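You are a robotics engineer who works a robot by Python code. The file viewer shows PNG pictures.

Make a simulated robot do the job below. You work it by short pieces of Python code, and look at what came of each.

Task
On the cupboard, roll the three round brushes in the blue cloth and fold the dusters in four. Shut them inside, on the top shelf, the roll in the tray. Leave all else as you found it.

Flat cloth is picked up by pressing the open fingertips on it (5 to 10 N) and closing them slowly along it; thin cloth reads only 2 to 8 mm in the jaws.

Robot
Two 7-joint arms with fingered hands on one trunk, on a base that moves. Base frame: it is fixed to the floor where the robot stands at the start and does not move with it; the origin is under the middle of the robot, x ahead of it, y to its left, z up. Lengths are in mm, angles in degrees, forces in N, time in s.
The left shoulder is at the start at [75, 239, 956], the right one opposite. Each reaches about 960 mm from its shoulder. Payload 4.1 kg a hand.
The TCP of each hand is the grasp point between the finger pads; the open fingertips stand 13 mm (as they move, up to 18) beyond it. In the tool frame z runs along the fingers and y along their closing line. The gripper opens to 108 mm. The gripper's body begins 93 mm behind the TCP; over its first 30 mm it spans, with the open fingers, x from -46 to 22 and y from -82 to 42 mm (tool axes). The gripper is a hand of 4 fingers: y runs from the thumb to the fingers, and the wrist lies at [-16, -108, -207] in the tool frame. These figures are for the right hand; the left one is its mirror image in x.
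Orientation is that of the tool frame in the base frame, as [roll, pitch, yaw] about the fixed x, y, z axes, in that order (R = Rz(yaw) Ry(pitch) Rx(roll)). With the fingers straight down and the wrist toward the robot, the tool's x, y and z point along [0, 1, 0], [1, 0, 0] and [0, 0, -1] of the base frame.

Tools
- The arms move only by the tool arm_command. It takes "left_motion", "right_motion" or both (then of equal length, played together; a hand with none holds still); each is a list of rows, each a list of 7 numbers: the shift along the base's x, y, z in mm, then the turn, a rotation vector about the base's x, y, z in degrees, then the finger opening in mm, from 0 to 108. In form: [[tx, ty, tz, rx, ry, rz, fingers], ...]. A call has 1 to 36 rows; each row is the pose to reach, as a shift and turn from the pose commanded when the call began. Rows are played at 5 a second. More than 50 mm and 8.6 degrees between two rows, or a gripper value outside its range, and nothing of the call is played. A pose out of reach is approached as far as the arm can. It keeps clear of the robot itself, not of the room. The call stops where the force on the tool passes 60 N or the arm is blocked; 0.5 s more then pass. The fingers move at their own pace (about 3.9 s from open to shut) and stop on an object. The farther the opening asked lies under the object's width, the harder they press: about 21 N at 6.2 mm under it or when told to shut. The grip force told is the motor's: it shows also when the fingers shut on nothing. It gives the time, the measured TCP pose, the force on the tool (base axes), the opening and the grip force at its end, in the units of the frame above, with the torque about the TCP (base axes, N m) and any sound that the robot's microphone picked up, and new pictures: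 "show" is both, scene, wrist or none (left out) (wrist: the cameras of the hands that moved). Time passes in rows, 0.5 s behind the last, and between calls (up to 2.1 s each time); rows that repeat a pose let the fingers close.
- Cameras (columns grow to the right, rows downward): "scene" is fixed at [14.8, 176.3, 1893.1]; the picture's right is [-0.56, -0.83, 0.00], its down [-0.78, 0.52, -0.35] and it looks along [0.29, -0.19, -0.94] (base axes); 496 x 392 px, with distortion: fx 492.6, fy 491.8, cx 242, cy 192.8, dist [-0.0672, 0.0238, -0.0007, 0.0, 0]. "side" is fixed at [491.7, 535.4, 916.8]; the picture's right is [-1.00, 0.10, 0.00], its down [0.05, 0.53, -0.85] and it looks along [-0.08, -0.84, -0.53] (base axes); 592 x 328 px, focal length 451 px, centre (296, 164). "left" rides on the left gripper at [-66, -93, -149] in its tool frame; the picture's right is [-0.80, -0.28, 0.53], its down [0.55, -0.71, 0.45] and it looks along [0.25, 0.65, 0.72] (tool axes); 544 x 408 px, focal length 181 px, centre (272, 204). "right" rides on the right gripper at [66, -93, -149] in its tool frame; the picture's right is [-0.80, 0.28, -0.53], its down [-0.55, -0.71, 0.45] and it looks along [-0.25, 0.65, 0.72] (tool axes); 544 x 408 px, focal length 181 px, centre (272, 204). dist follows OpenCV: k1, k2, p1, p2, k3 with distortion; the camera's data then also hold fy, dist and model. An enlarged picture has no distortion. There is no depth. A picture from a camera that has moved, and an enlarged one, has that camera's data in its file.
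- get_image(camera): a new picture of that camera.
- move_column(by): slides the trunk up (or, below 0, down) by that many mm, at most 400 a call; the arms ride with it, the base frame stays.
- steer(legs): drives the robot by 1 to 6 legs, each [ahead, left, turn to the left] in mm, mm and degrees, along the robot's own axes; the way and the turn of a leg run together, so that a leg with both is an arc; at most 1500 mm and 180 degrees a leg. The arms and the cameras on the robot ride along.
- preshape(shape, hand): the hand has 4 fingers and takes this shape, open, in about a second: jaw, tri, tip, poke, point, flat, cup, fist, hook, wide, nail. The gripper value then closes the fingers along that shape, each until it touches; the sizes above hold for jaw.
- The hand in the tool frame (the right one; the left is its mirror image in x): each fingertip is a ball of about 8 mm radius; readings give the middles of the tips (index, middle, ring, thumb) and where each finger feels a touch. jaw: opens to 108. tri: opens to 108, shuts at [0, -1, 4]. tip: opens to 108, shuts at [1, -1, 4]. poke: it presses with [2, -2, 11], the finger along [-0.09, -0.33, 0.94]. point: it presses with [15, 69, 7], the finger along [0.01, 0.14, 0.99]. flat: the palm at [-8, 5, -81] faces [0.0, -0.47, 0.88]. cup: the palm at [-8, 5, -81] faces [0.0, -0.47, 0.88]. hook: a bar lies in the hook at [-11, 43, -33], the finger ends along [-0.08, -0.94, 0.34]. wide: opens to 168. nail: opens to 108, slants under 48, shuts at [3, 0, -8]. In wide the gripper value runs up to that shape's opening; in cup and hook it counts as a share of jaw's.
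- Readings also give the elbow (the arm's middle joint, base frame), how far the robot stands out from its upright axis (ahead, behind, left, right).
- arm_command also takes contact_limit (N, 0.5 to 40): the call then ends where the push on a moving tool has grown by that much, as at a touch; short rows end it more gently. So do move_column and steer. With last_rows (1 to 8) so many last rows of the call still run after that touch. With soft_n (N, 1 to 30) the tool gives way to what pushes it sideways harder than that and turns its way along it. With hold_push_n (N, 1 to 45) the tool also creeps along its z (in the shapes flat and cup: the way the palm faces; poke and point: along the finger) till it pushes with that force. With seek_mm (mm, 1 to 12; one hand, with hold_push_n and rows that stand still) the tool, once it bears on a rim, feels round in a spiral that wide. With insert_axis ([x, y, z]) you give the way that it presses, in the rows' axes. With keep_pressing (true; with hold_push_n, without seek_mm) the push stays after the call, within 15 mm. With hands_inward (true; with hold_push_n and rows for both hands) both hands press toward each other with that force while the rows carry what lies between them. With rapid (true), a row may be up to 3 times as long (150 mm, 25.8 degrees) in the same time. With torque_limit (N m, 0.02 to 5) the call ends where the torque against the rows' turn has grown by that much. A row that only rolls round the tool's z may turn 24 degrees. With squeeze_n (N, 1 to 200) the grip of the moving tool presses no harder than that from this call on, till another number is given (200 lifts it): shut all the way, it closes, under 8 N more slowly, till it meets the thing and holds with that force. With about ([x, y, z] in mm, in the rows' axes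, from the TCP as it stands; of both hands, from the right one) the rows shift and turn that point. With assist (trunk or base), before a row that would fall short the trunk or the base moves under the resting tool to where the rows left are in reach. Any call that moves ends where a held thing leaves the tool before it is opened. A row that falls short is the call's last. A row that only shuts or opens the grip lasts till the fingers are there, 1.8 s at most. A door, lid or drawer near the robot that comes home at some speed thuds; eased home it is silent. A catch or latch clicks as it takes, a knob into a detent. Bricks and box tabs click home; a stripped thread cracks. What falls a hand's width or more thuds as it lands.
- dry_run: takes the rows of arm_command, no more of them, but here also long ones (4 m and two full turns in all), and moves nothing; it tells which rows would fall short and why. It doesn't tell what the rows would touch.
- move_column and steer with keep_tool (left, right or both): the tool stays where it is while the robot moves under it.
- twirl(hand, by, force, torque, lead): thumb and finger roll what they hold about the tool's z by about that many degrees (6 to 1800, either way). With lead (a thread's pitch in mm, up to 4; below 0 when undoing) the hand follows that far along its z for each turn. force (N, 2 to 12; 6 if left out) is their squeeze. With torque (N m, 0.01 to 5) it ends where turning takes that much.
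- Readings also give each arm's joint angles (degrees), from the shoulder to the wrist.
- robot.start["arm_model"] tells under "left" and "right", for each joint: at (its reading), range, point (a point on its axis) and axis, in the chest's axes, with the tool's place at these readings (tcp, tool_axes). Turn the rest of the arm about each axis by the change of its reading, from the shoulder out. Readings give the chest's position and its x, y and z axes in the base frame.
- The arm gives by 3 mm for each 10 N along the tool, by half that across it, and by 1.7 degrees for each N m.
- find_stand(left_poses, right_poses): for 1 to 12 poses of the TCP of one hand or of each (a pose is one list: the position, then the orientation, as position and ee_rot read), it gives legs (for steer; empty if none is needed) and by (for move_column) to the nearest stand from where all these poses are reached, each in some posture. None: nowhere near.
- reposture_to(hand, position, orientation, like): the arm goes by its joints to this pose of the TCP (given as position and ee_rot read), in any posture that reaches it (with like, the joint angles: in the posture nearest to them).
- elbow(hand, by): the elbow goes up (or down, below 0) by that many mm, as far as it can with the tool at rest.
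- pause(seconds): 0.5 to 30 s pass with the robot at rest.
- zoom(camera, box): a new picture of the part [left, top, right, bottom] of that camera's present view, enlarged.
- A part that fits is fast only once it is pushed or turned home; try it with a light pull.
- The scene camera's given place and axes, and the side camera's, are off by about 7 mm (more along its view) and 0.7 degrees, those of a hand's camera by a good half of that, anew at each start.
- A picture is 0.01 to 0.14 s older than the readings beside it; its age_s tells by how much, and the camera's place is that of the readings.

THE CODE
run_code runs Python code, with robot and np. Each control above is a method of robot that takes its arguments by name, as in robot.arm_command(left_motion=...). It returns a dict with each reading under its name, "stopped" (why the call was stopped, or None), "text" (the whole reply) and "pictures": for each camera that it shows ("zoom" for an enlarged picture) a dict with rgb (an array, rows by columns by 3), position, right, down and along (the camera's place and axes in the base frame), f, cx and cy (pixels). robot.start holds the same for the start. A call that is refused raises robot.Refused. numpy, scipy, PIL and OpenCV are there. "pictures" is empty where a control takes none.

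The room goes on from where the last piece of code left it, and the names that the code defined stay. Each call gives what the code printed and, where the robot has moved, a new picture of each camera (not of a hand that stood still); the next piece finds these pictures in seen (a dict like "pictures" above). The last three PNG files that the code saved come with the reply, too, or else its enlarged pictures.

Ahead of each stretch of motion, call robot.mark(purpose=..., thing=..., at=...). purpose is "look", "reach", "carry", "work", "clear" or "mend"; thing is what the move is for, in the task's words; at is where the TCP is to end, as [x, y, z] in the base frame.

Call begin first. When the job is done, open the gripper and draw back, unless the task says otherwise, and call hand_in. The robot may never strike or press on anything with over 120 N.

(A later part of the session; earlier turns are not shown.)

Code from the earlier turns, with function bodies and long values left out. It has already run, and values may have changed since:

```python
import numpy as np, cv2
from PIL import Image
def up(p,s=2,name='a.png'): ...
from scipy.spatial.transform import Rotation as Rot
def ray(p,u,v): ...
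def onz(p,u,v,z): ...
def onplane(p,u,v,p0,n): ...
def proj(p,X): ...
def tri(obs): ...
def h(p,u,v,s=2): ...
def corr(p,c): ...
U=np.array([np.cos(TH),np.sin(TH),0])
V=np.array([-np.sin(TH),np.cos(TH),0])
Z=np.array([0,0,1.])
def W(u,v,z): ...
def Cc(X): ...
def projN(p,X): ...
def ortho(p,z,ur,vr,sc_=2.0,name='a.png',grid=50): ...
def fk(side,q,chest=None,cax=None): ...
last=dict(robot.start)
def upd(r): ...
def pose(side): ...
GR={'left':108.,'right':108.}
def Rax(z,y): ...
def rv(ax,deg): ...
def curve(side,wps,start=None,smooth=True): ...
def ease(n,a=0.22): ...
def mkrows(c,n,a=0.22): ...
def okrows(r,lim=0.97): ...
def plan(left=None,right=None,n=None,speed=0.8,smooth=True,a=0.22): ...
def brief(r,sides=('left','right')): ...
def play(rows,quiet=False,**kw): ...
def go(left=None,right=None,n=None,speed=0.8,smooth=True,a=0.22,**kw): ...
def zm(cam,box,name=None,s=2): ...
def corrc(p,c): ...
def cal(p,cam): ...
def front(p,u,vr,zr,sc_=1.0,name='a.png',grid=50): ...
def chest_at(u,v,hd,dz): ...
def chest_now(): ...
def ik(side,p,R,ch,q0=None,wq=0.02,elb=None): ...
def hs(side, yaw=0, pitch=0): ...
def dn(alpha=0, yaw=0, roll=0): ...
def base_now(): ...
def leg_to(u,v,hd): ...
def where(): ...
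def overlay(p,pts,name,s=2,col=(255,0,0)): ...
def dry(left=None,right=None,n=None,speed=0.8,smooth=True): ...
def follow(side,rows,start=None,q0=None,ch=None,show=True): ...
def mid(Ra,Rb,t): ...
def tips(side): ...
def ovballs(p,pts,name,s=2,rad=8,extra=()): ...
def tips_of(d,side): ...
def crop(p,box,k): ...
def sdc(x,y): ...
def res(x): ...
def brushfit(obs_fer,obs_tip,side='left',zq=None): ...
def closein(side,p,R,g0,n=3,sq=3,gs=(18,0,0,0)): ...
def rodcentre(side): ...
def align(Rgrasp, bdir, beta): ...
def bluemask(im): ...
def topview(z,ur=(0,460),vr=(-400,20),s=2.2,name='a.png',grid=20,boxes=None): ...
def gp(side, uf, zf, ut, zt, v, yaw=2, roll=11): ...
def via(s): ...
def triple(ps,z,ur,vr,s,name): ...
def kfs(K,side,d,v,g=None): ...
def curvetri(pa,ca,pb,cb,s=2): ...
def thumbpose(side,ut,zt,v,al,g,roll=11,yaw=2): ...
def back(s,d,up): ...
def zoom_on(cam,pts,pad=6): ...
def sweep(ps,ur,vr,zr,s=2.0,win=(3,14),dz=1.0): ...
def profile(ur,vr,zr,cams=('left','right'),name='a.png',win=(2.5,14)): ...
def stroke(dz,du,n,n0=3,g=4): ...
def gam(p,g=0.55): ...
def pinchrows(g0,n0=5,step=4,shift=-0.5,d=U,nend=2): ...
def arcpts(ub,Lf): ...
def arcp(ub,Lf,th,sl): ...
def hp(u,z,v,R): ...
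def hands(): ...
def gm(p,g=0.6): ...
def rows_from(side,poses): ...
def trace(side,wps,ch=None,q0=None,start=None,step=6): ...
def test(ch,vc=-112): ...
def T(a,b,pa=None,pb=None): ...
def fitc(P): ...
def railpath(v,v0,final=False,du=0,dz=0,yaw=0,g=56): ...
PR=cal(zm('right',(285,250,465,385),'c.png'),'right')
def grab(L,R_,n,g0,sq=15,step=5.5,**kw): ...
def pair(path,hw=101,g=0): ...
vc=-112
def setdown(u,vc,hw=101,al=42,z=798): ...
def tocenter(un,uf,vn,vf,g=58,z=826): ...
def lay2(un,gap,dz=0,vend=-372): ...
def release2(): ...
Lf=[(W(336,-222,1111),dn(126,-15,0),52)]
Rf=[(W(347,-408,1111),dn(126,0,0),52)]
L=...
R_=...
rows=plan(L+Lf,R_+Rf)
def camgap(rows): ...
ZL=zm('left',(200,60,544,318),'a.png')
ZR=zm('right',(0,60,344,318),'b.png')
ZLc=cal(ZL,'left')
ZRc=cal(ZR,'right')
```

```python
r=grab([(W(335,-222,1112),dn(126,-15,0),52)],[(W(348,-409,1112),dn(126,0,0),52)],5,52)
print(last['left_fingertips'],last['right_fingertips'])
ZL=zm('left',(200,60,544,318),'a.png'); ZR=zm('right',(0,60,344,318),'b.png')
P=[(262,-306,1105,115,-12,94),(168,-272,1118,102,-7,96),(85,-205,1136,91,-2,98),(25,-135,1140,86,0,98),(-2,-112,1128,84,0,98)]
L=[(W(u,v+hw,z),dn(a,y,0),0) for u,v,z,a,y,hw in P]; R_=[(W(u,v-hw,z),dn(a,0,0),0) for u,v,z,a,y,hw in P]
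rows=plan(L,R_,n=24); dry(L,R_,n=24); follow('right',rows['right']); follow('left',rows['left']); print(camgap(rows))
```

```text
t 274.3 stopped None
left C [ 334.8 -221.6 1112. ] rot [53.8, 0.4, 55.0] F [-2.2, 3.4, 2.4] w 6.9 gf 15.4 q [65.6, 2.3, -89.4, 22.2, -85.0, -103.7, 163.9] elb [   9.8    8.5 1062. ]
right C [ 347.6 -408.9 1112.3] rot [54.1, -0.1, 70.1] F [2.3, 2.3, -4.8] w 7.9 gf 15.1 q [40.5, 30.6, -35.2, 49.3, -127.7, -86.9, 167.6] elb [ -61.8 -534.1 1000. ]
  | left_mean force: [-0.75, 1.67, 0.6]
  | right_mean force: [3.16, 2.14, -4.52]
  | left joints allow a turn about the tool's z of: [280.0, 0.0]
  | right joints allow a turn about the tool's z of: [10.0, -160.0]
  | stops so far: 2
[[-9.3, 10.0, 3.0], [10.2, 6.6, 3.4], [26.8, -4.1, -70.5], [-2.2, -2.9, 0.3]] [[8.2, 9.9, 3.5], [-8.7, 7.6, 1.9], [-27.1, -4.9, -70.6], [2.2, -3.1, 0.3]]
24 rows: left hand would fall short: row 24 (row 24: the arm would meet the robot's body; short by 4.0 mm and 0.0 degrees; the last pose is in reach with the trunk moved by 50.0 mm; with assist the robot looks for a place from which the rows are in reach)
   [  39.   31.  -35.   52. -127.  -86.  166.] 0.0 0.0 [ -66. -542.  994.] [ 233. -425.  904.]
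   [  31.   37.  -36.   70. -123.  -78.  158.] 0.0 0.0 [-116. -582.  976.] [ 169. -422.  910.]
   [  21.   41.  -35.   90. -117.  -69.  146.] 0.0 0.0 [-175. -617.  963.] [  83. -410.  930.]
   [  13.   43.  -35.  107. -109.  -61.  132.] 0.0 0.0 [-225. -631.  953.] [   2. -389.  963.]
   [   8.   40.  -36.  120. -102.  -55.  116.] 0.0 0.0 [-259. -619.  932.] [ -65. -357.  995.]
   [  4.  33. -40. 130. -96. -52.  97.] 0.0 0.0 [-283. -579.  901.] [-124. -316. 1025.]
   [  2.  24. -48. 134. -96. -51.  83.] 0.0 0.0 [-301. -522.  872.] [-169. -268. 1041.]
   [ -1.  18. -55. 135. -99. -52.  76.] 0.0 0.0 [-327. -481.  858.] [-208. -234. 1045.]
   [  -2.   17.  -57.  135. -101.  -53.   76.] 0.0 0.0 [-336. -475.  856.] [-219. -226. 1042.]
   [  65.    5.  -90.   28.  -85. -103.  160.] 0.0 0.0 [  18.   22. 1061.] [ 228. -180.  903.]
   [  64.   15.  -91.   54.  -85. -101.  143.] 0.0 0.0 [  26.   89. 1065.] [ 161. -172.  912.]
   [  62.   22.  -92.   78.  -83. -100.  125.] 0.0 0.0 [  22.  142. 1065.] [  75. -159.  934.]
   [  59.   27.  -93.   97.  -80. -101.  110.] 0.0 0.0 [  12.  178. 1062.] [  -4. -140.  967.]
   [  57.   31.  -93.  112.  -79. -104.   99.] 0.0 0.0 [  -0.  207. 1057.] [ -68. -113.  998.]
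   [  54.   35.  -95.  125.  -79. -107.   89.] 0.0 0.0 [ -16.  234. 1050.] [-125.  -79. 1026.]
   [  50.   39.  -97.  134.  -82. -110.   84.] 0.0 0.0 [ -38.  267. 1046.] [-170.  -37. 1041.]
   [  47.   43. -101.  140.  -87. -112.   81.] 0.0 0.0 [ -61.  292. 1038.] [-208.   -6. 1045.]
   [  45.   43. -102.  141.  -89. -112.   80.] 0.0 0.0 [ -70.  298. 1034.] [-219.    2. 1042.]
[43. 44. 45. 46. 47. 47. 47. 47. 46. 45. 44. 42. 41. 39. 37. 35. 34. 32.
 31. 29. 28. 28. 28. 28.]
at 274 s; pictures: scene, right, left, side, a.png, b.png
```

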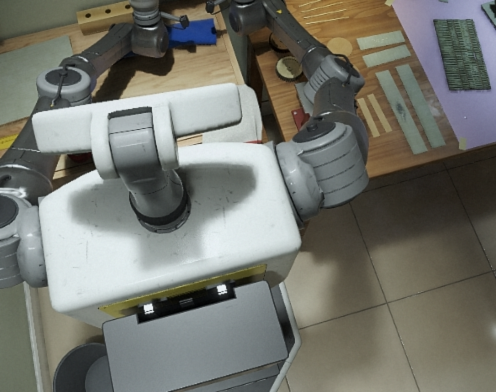

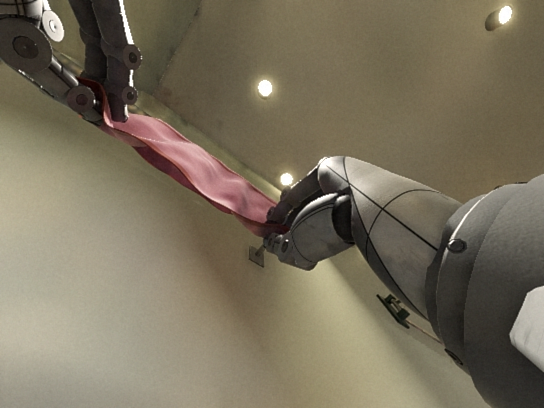

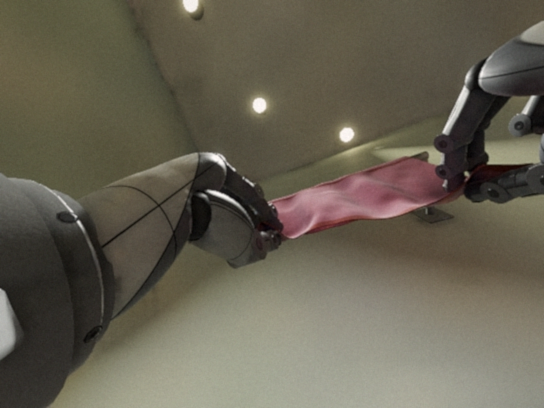

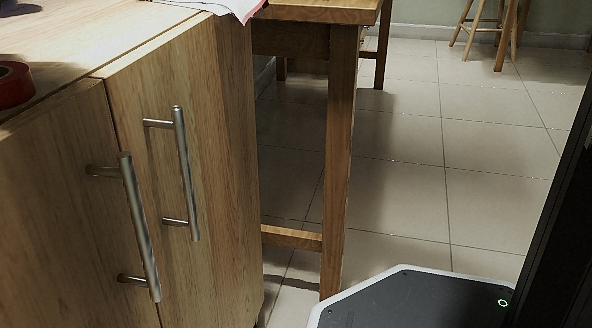

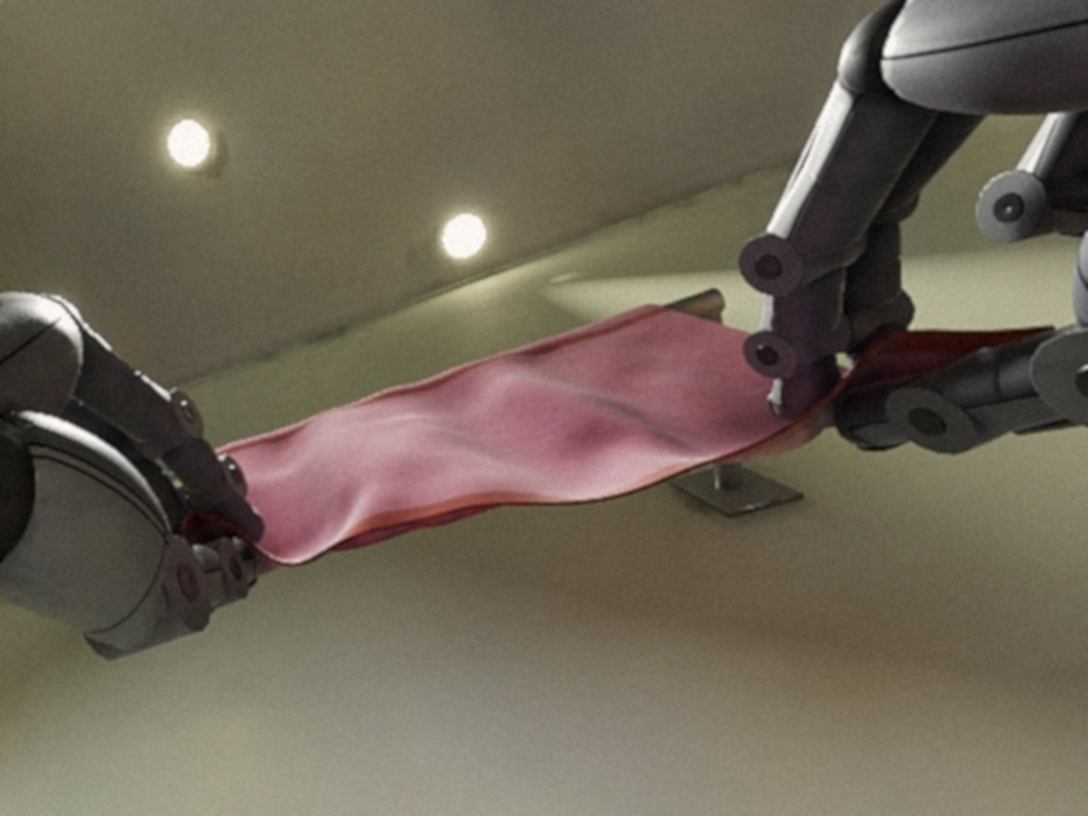

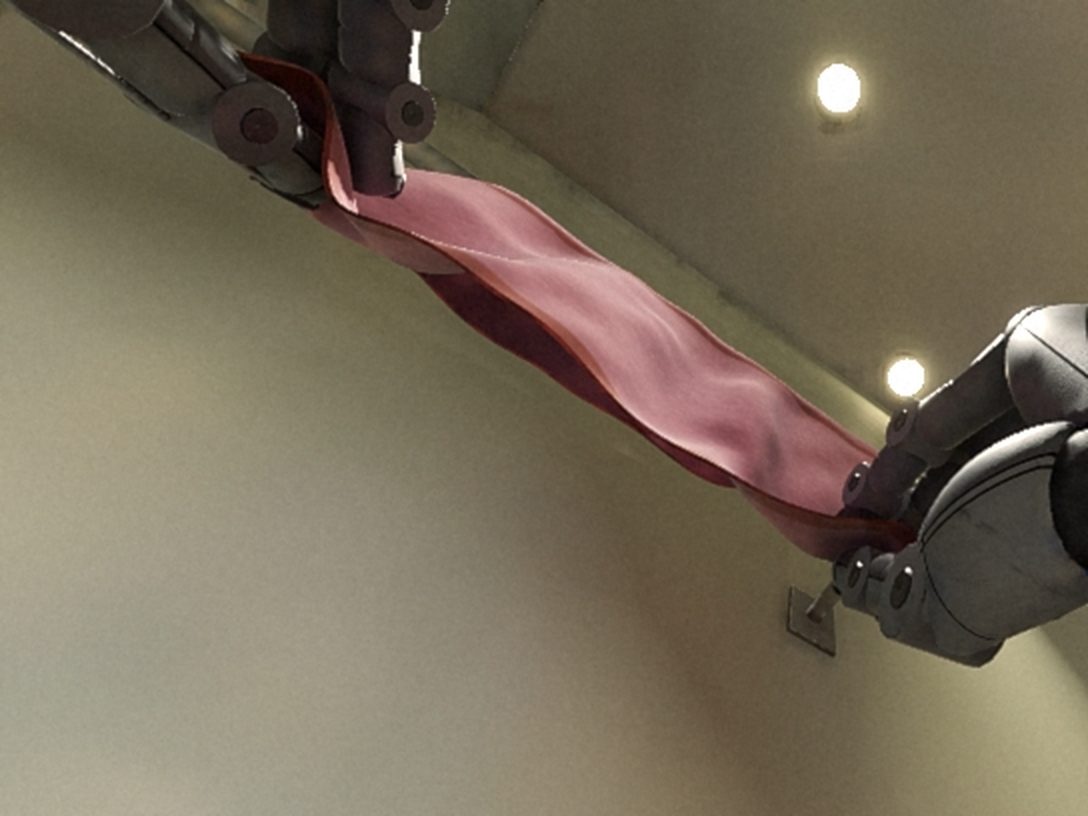

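```python
P=[(262,-306,1105,115,-12,94),(168,-272,1118,102,-7,96),(85,-205,1136,91,-2,98),(35,-140,1140,88,0,98),(14,-112,1122,87,0,98)]
L=[(W(u,v+hw,z),dn(a,y,0),0) for u,v,z,a,y,hw in P]; R_=[(W(u,v-hw,z),dn(a,0,0),0) for u,v,z,a,y,hw in P]
ok=dry(L,R_,n=24)
lay1=[(24,vc,1092,84,0),(100,vc,1036,72,0),(200,vc,968,58,0),(303,vc,899,46,0)]
L2,R2=pair(lay1,98); ok2=dry(L+L2,R_+R2,n=36)
if ok and ok2:
    robot.mark(purpose='carry',thing='pink duster',at=W(14,-210,1122).tolist())
    r=go(L,R_,n=24)
    pl,pr=hands()
    for u in (25,35): print(u,'L',Cc(onplane(pl,321,405,W(u,0,0),U)).round())
    sc=cal(zm('scene',(0,0,260,205),'a.png'),'scene')
```

```text
24 rows: every row is in reach
36 rows: every row is in reach
t 280.4 stopped None
left C [  14.   -14.5 1122.4] rot [93.0, -0.1, 70.2] F [-2.2, 2.7, 1.0] w 2.6 gf 14.9 q [32.8, 45.7, -86.6, 137.2, -90.6, -96.8, 85.4] elb [-134.7  325.3  999. ]
right C [  14.  -210.3 1122. ] rot [92.9, 0.0, 70.1] F [3.0, 1.4, -1.9] w 3.6 gf 15.2 q [-1.5, 18.1, -53.0, 131.1, -104.0, -51.1, 83.5] elb [-331.7 -482.   859. ]
  | left joints allow a turn about the tool's z of: [30.0, -40.0]
  | right joints allow a turn about the tool's z of: [40.0, -40.0]
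  | stops so far: 2
25 L [ 25.  -3. 995.]
35 L [ 35.   2. 993.]
at 280 s; pictures: scene, right, left, side, a.png
```

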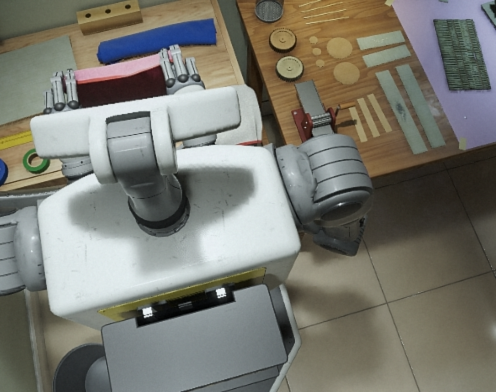

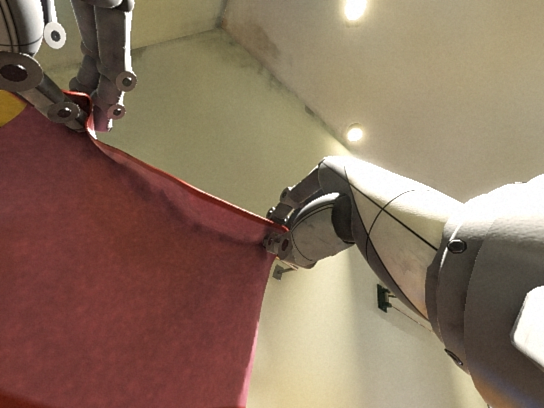

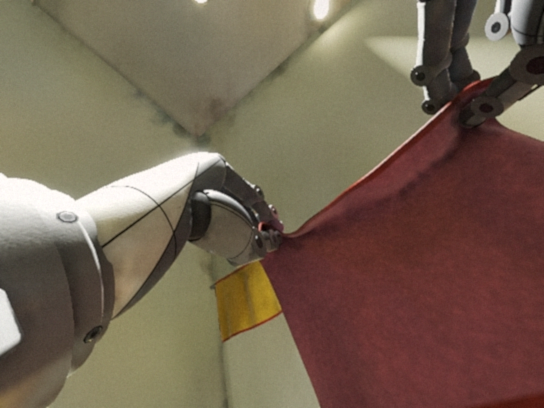

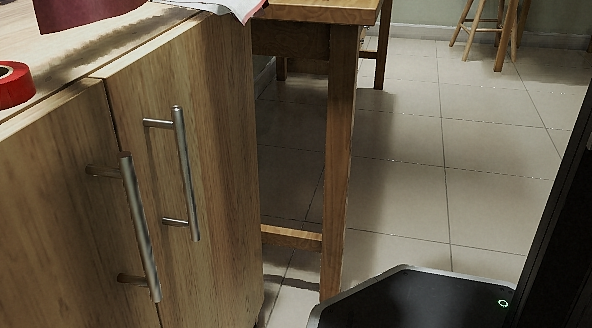

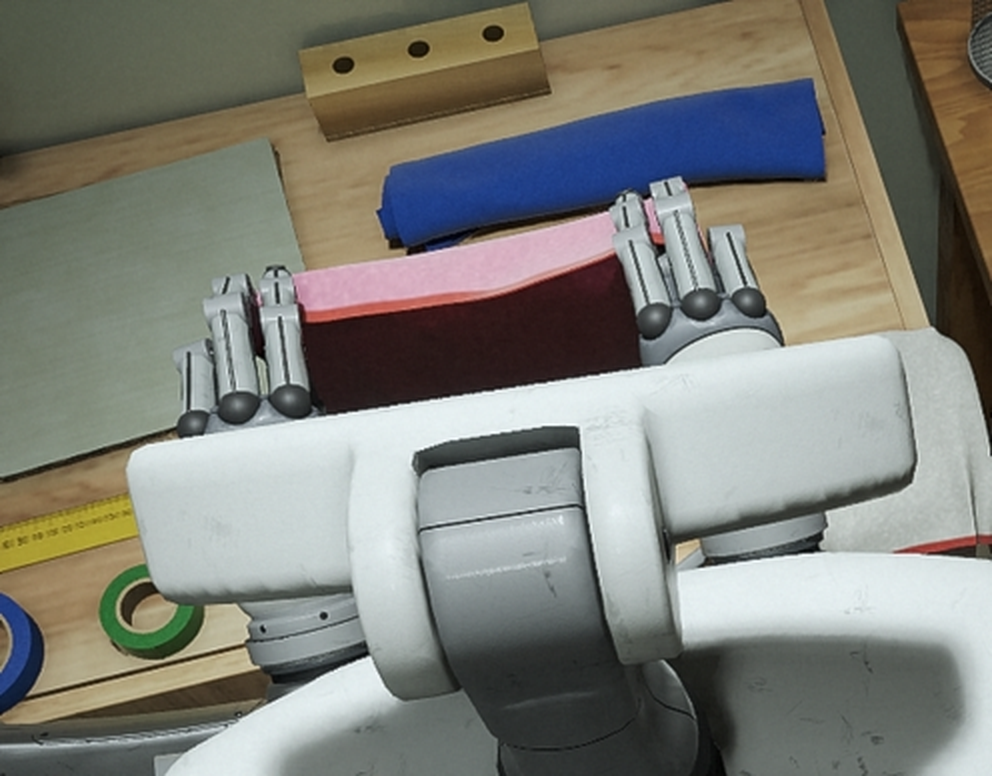

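```python
zs=cal(zm('side',(0,0,200,110),'c.png'),'side')
for v in (5,15): print(v,Cc(onplane(*h(zs,240,205),W(0,v,0),V)).round())
for u in (25,35): print(u,[Cc(onplane(*h(zs,*p),W(u,0,0),U)).round().tolist() for p in [(240,205),(500,150),(800,70),(870,10)]])
```

```text
5 [ 37.   5. 815.]
15 [ 28.  15. 818.]
25 [[25.0, 18.0, 819.0], [25.0, -34.0, 813.0], [25.0, -116.0, 806.0], [25.0, -141.0, 811.0]]
35 [[35.0, 8.0, 815.0], [35.0, -47.0, 809.0], [35.0, -131.0, 802.0], [35.0, -158.0, 807.0]]
at 283 s; pictures: c.png
```

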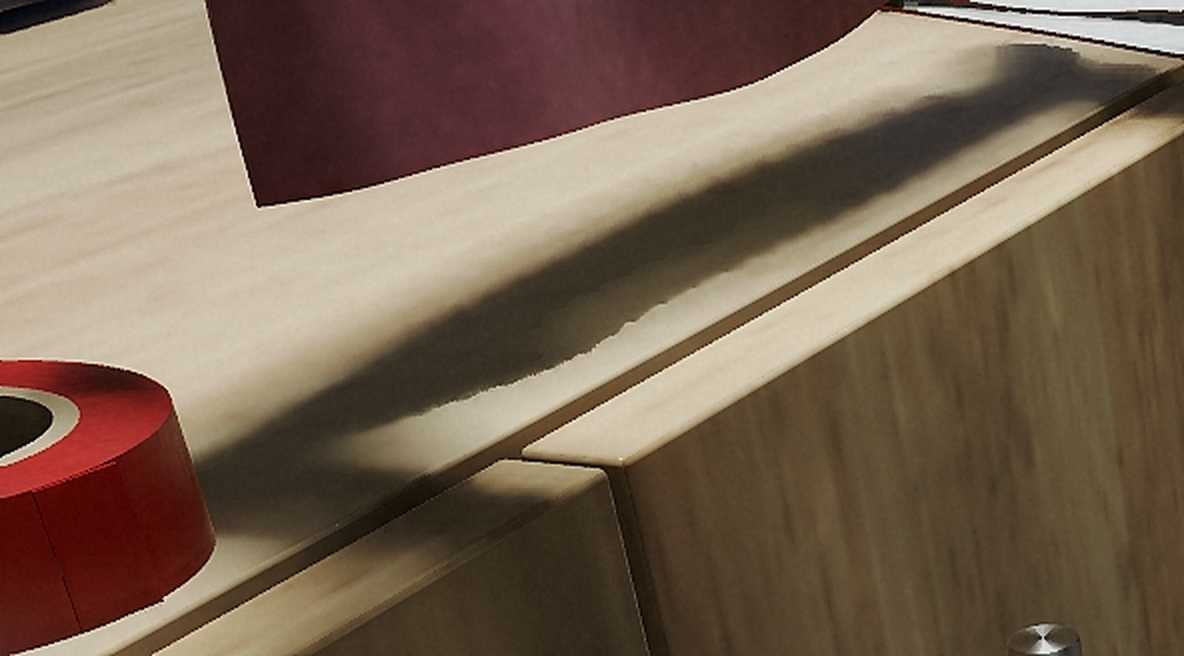

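```python
robot.mark(purpose='work',thing='pink duster, first fold',at=W(99,-210,798).tolist())
lay1=[(20,vc,1098,85,0),(46,vc,1082,82,0),(110,vc,1034,72,0),(205,vc,966,58,0),(303,vc,899,46,0),(265,vc,884,45,0),(212,vc,859,43,0),(166,vc,838,42,0)]
L,R_=pair(lay1,98); r=go(L,R_,n=28)
pl,pr=hands()
triple([gm(pl,0.7),gm(pr,0.7)],783,(20,280),(-280,60),2,'b.png')
```

```text
t 288.7 stopped None
left C [165.1 -13.9 837. ] rot [138.2, 0.0, 69.8] F [-0.9, 2.8, 0.1] w 2.0 gf 15.3 q [32.7, 44.5, -84.1, 110.5, -44.6, -77.9, 108.0] elb [-132.3  318.7  994. ]
right C [ 166.1 -210.8  837.6] rot [137.9, 0.2, 70.1] F [1.8, -1.2, 0.3] w 3.6 gf 14.8 q [4.0, 13.6, -46.2, 103.3, -59.0, -51.6, 73.2] elb [-289.7 -454.   855. ]
  | left joints allow a turn about the tool's z of: [300.0, -50.0]
  | right joints allow a turn about the tool's z of: [40.0, -200.0]
  | stops so far: 2
at 289 s; pictures: scene, right, left, side, b.png
```

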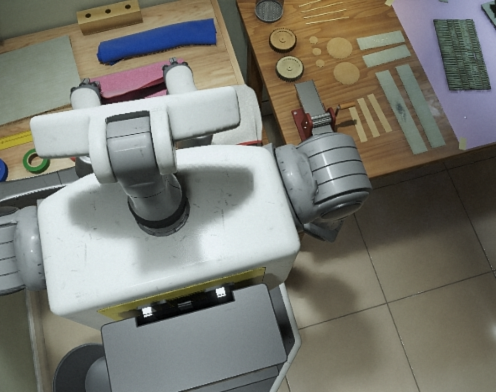

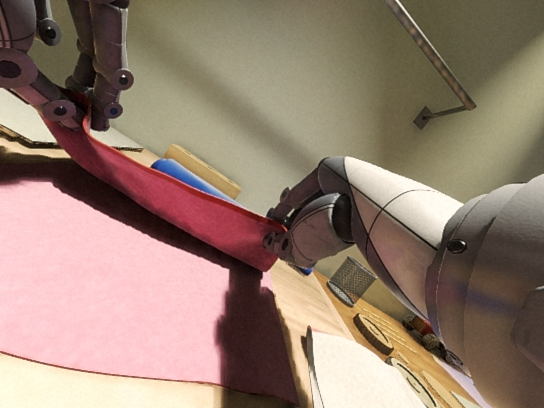

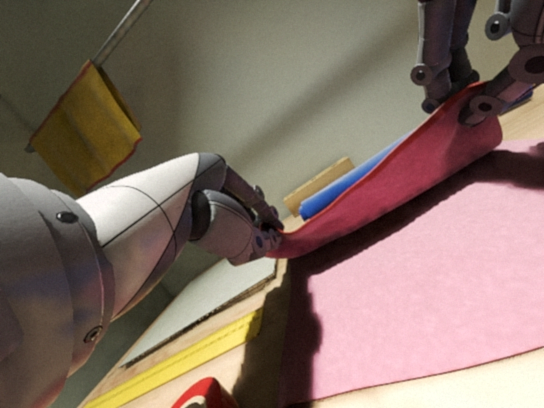

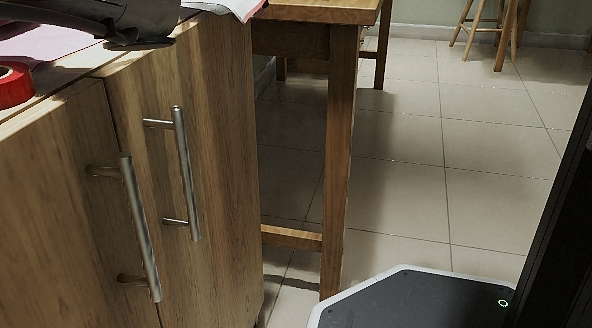

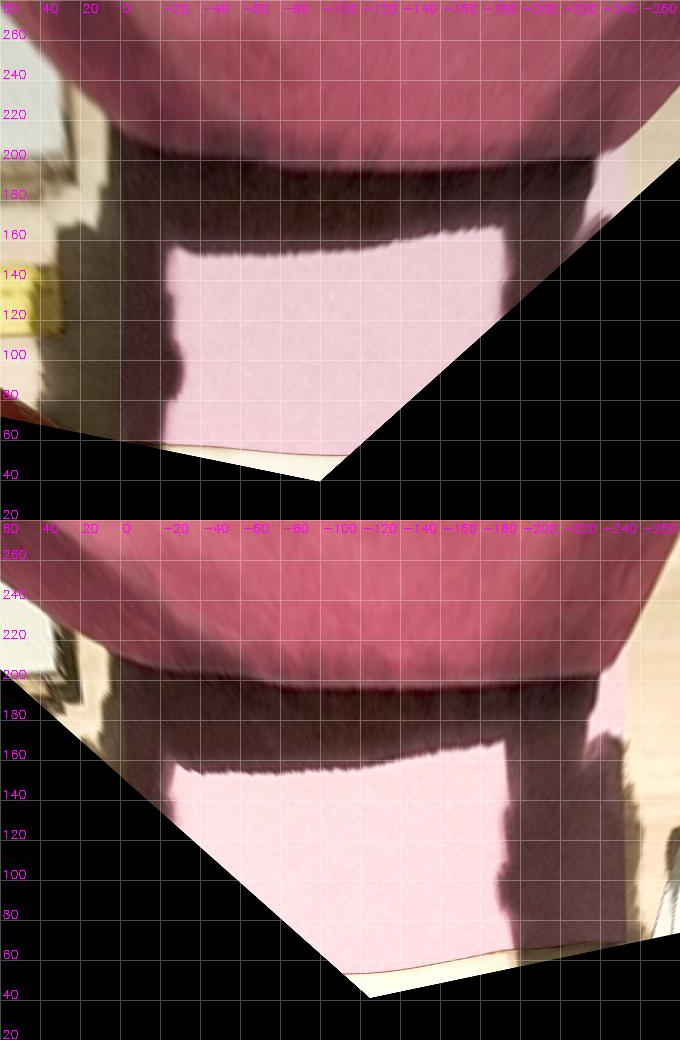

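```python
ZL=zm('left',(410,40,544,150)); ZR=zm('right',(0,50,140,165))
Image.fromarray(cv2.resize(gam(ZL,0.6),None,fx=2,fy=2,interpolation=cv2.INTER_CUBIC)).save('a.png')
Image.fromarray(cv2.resize(gam(ZR,0.6),None,fx=2,fy=2,interpolation=cv2.INTER_CUBIC)).save('b.png')
ZLc=cal(ZL,'left'); ZRc=cal(ZR,'right')
```

```text
at 289 s; pictures: a.png, b.png
```

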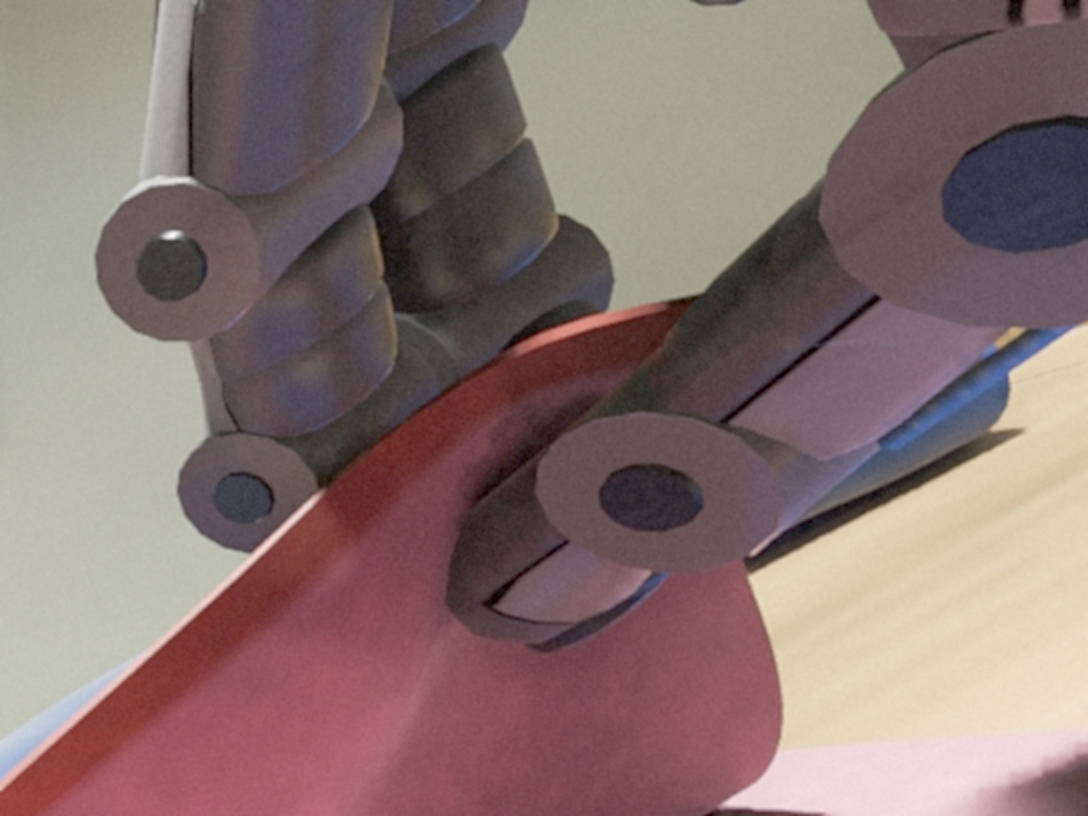

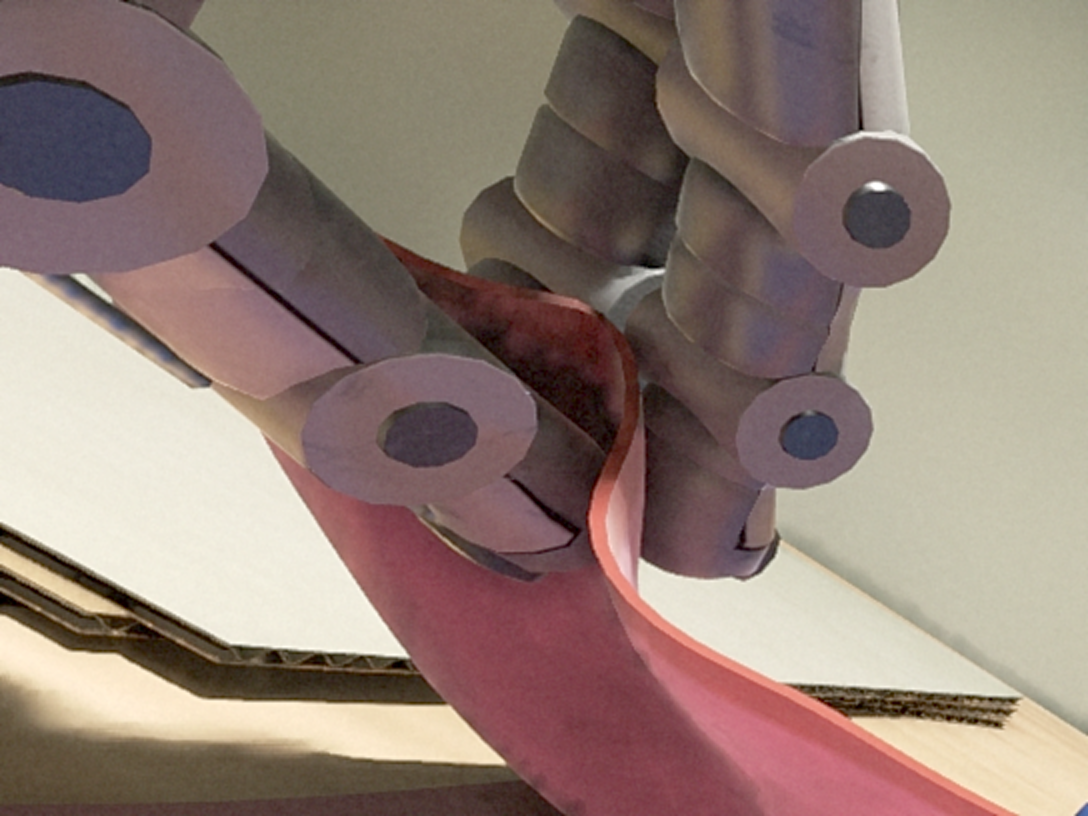

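```python
import inspect
print(Cc(pose('left')[0]),Cc(pose('right')[0]),GR)
```

```text
[165.1 -13.9 837. ] [ 166.1 -210.8  837.6] {'left': 0.0, 'right': 0.0}
at 289 s; pictures: none, as the robot has not moved
```

```python
pl,pr=hands()
ps=cal(zm('scene',[140,60,290,180]),'scene')
triple([pl,pr,ps],783,(-40,340),(-420,40),1.6,'a.png')
```

```text
at 289 s; pictures: a.png
```

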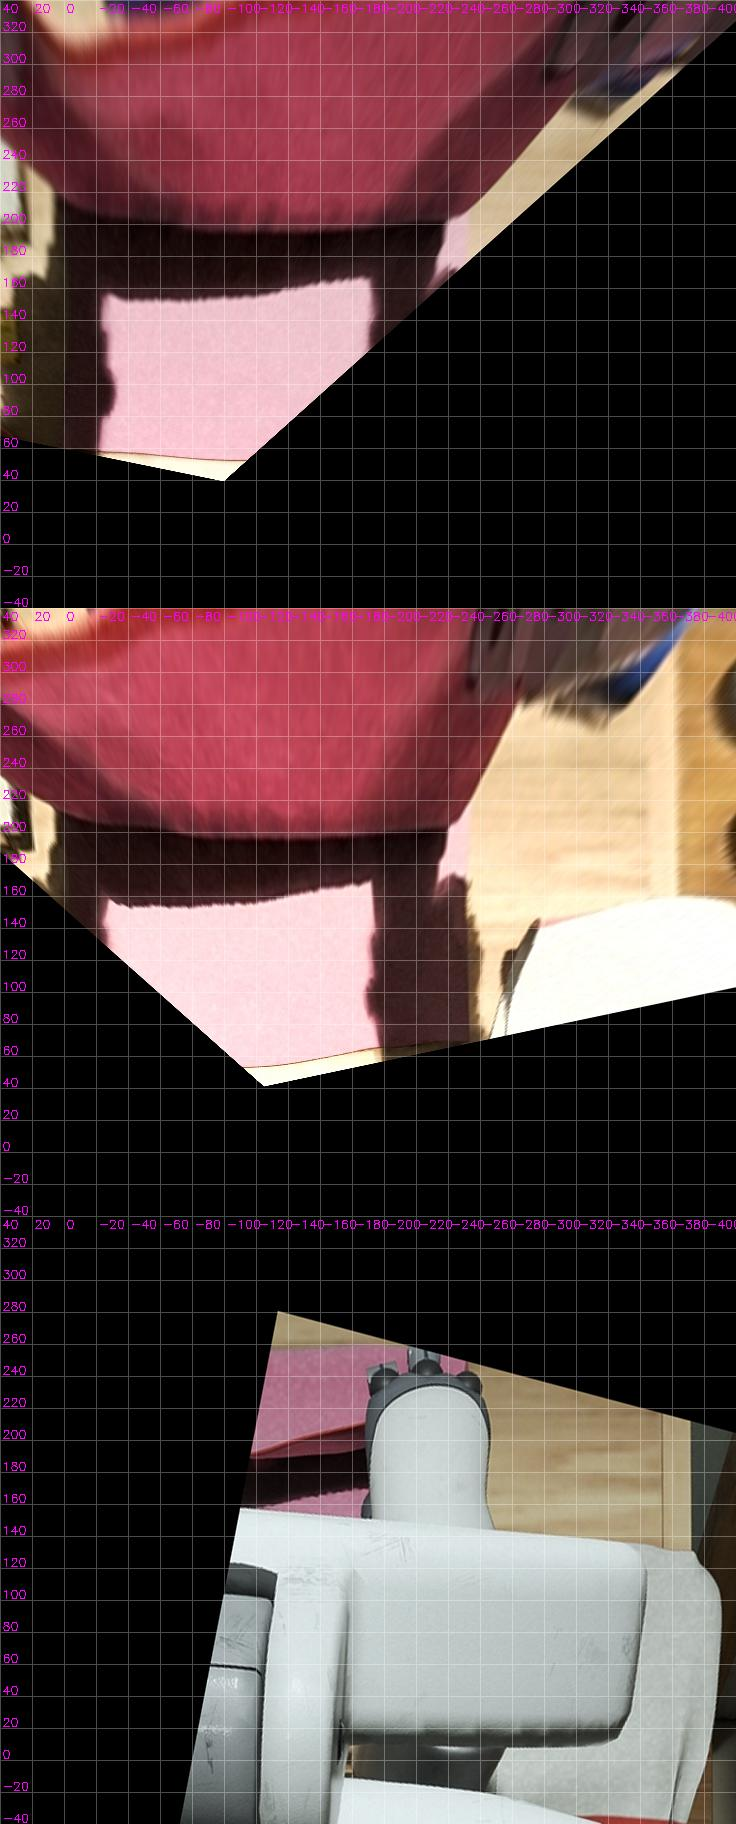

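```python
def setdown2(uL,uR,vc,hw=98,al=42,z=798):
    L=[(W(uL+30,vc+hw,z+16),dn(al,0,0),0),(W(uL,vc+hw,z),dn(al,0,0),0)]
    R_=[(W(uR+30,vc-hw,z+16),dn(al,0,0),0),(W(uR,vc-hw,z),dn(al,0,0),0)]
    rows=plan(L,R_,n=6)
    for s in rows:
        e=rows[s][-1]; add=[]
        for du,dz,g in ((0,1,6),(-1,4,12),(-3,7,18),(-8,10,24),(-20,12,28),(-36,15,30),(-48,22,32),(-55,36,34)):
            add.append(np.r_[e[:3]+U*du+Z*dz,e[3:6],g])
        rows[s]=np.vstack([rows[s],add])
    return play(rows)
robot.mark(purpose='work',thing='pink duster, first fold',at=W(83,-26,798).tolist())
r=setdown2(83,91,-124)
pl,pr=hands()
ps=cal(zm('scene',[120,50,290,190]),'scene')
triple([pl,pr,ps],785,(-40,340),(-420,40),1.6,'a.png')
```

```text
t 292.0 stopped None
left C [ 28.7 -25.6 834.3] rot [137.9, 0.2, 70.3] F [-0.3, 2.3, -0.3] w 32.3 gf 0.0 q [21.8, 42.8, -91.1, 121.0, -58.3, -90.7, 103.1] elb [-197.8  320.5  954. ]
right C [  35.2 -221.9  834.1] rot [138.0, 0.2, 70.0] F [0.6, -0.1, -2.7] w 32.0 gf 0.1 q [-11.7, 18.4, -52.9, 115.4, -71.4, -53.6, 76.8] elb [-403.8 -482.5  864. ]
  | left joints allow a turn about the tool's z of: [220.0, -50.0]
  | right joints allow a turn about the tool's z of: [40.0, -240.0]
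  | stops so far: 2
at 292 s; pictures: scene, right, left, side, a.png
```

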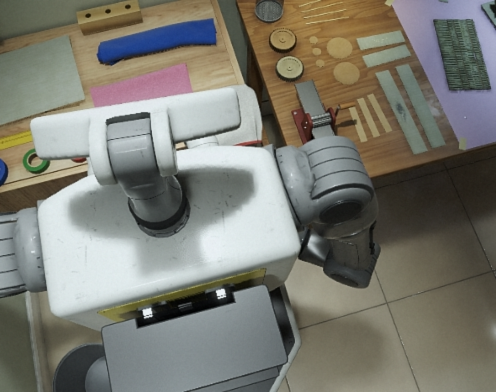

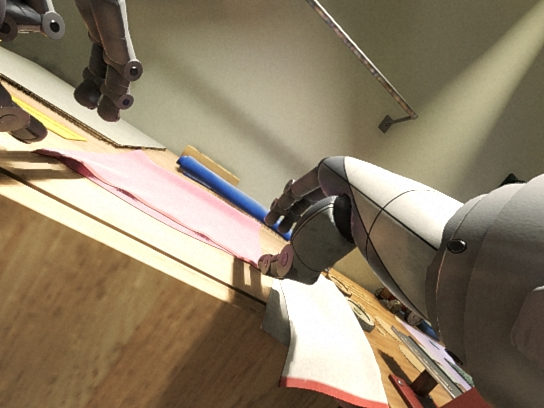

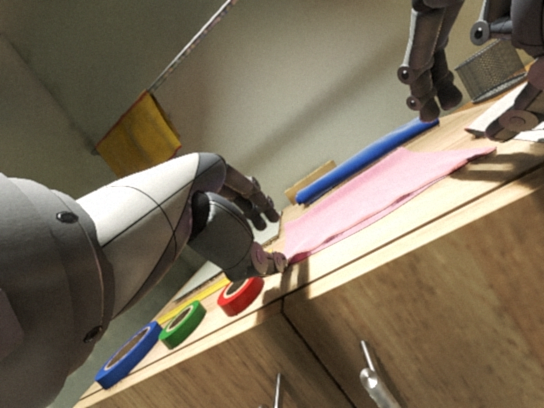

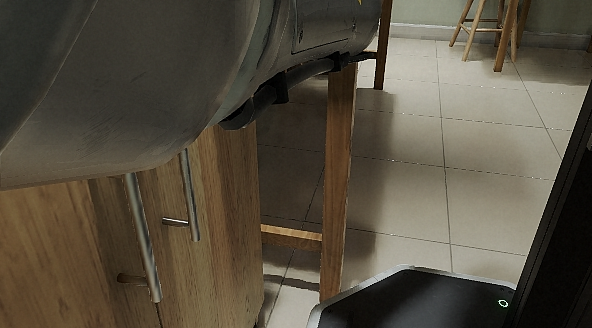

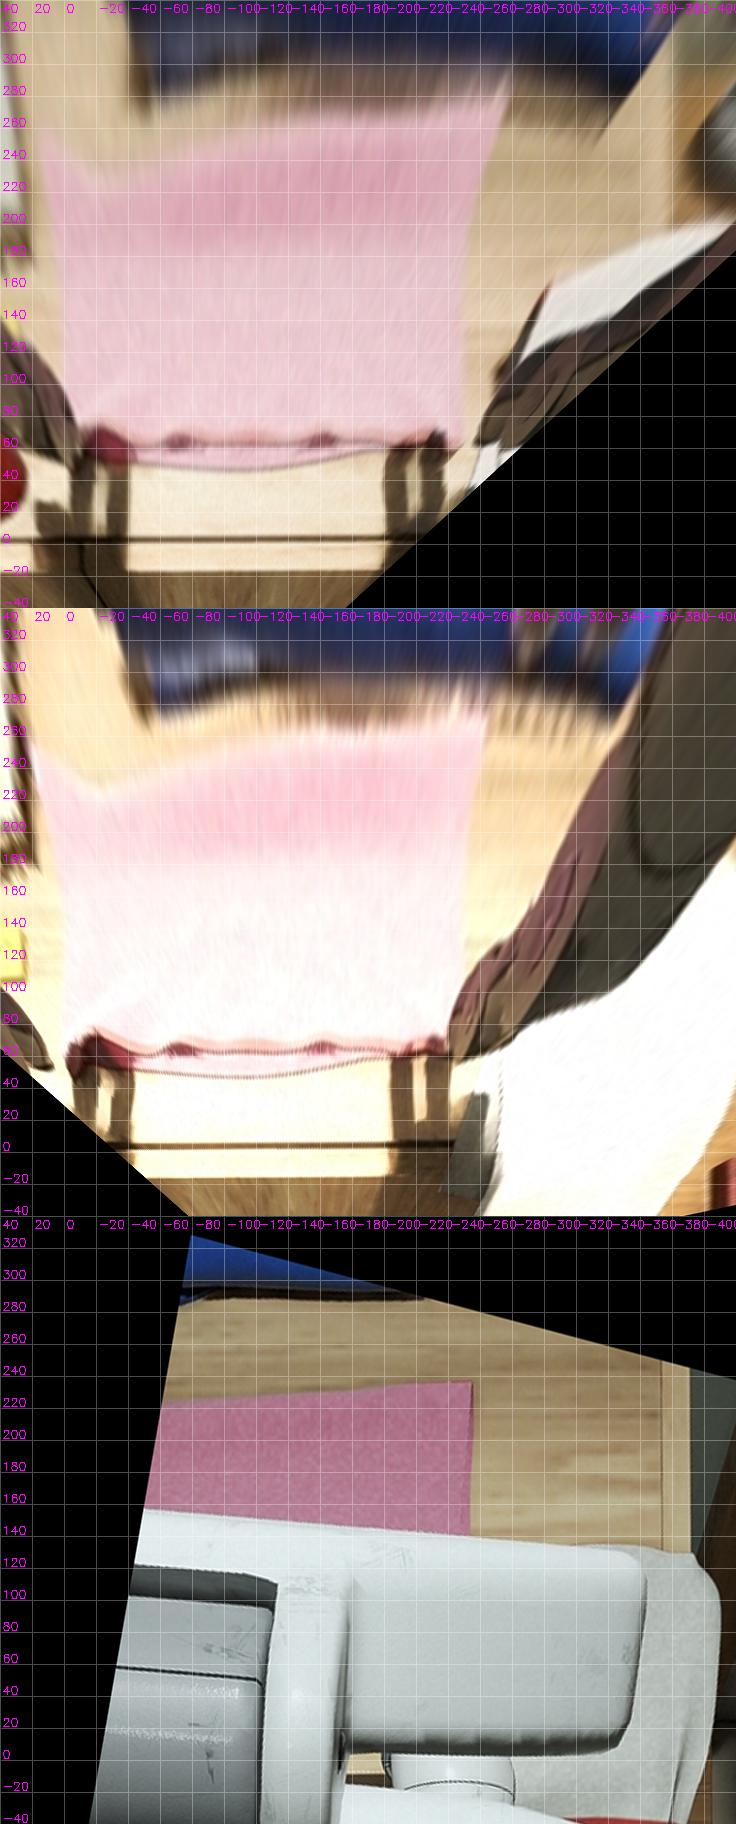

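```python
a=zm('left',[270,120,510,290]); b=zm('right',[20,120,290,290])
print(a['rgb'].shape,b['rgb'].shape)
Image.fromarray(a['rgb']).resize((1200,850),Image.BICUBIC).save('a.png')
Image.fromarray(b['rgb']).resize((1350,850),Image.BICUBIC).save('b.png')
topview(785,(100,380),(-400,40),2.2,'c.png');
```

```text
(408, 544, 3) (408, 544, 3)
at 292 s; pictures: a.png, b.png, c.png
```

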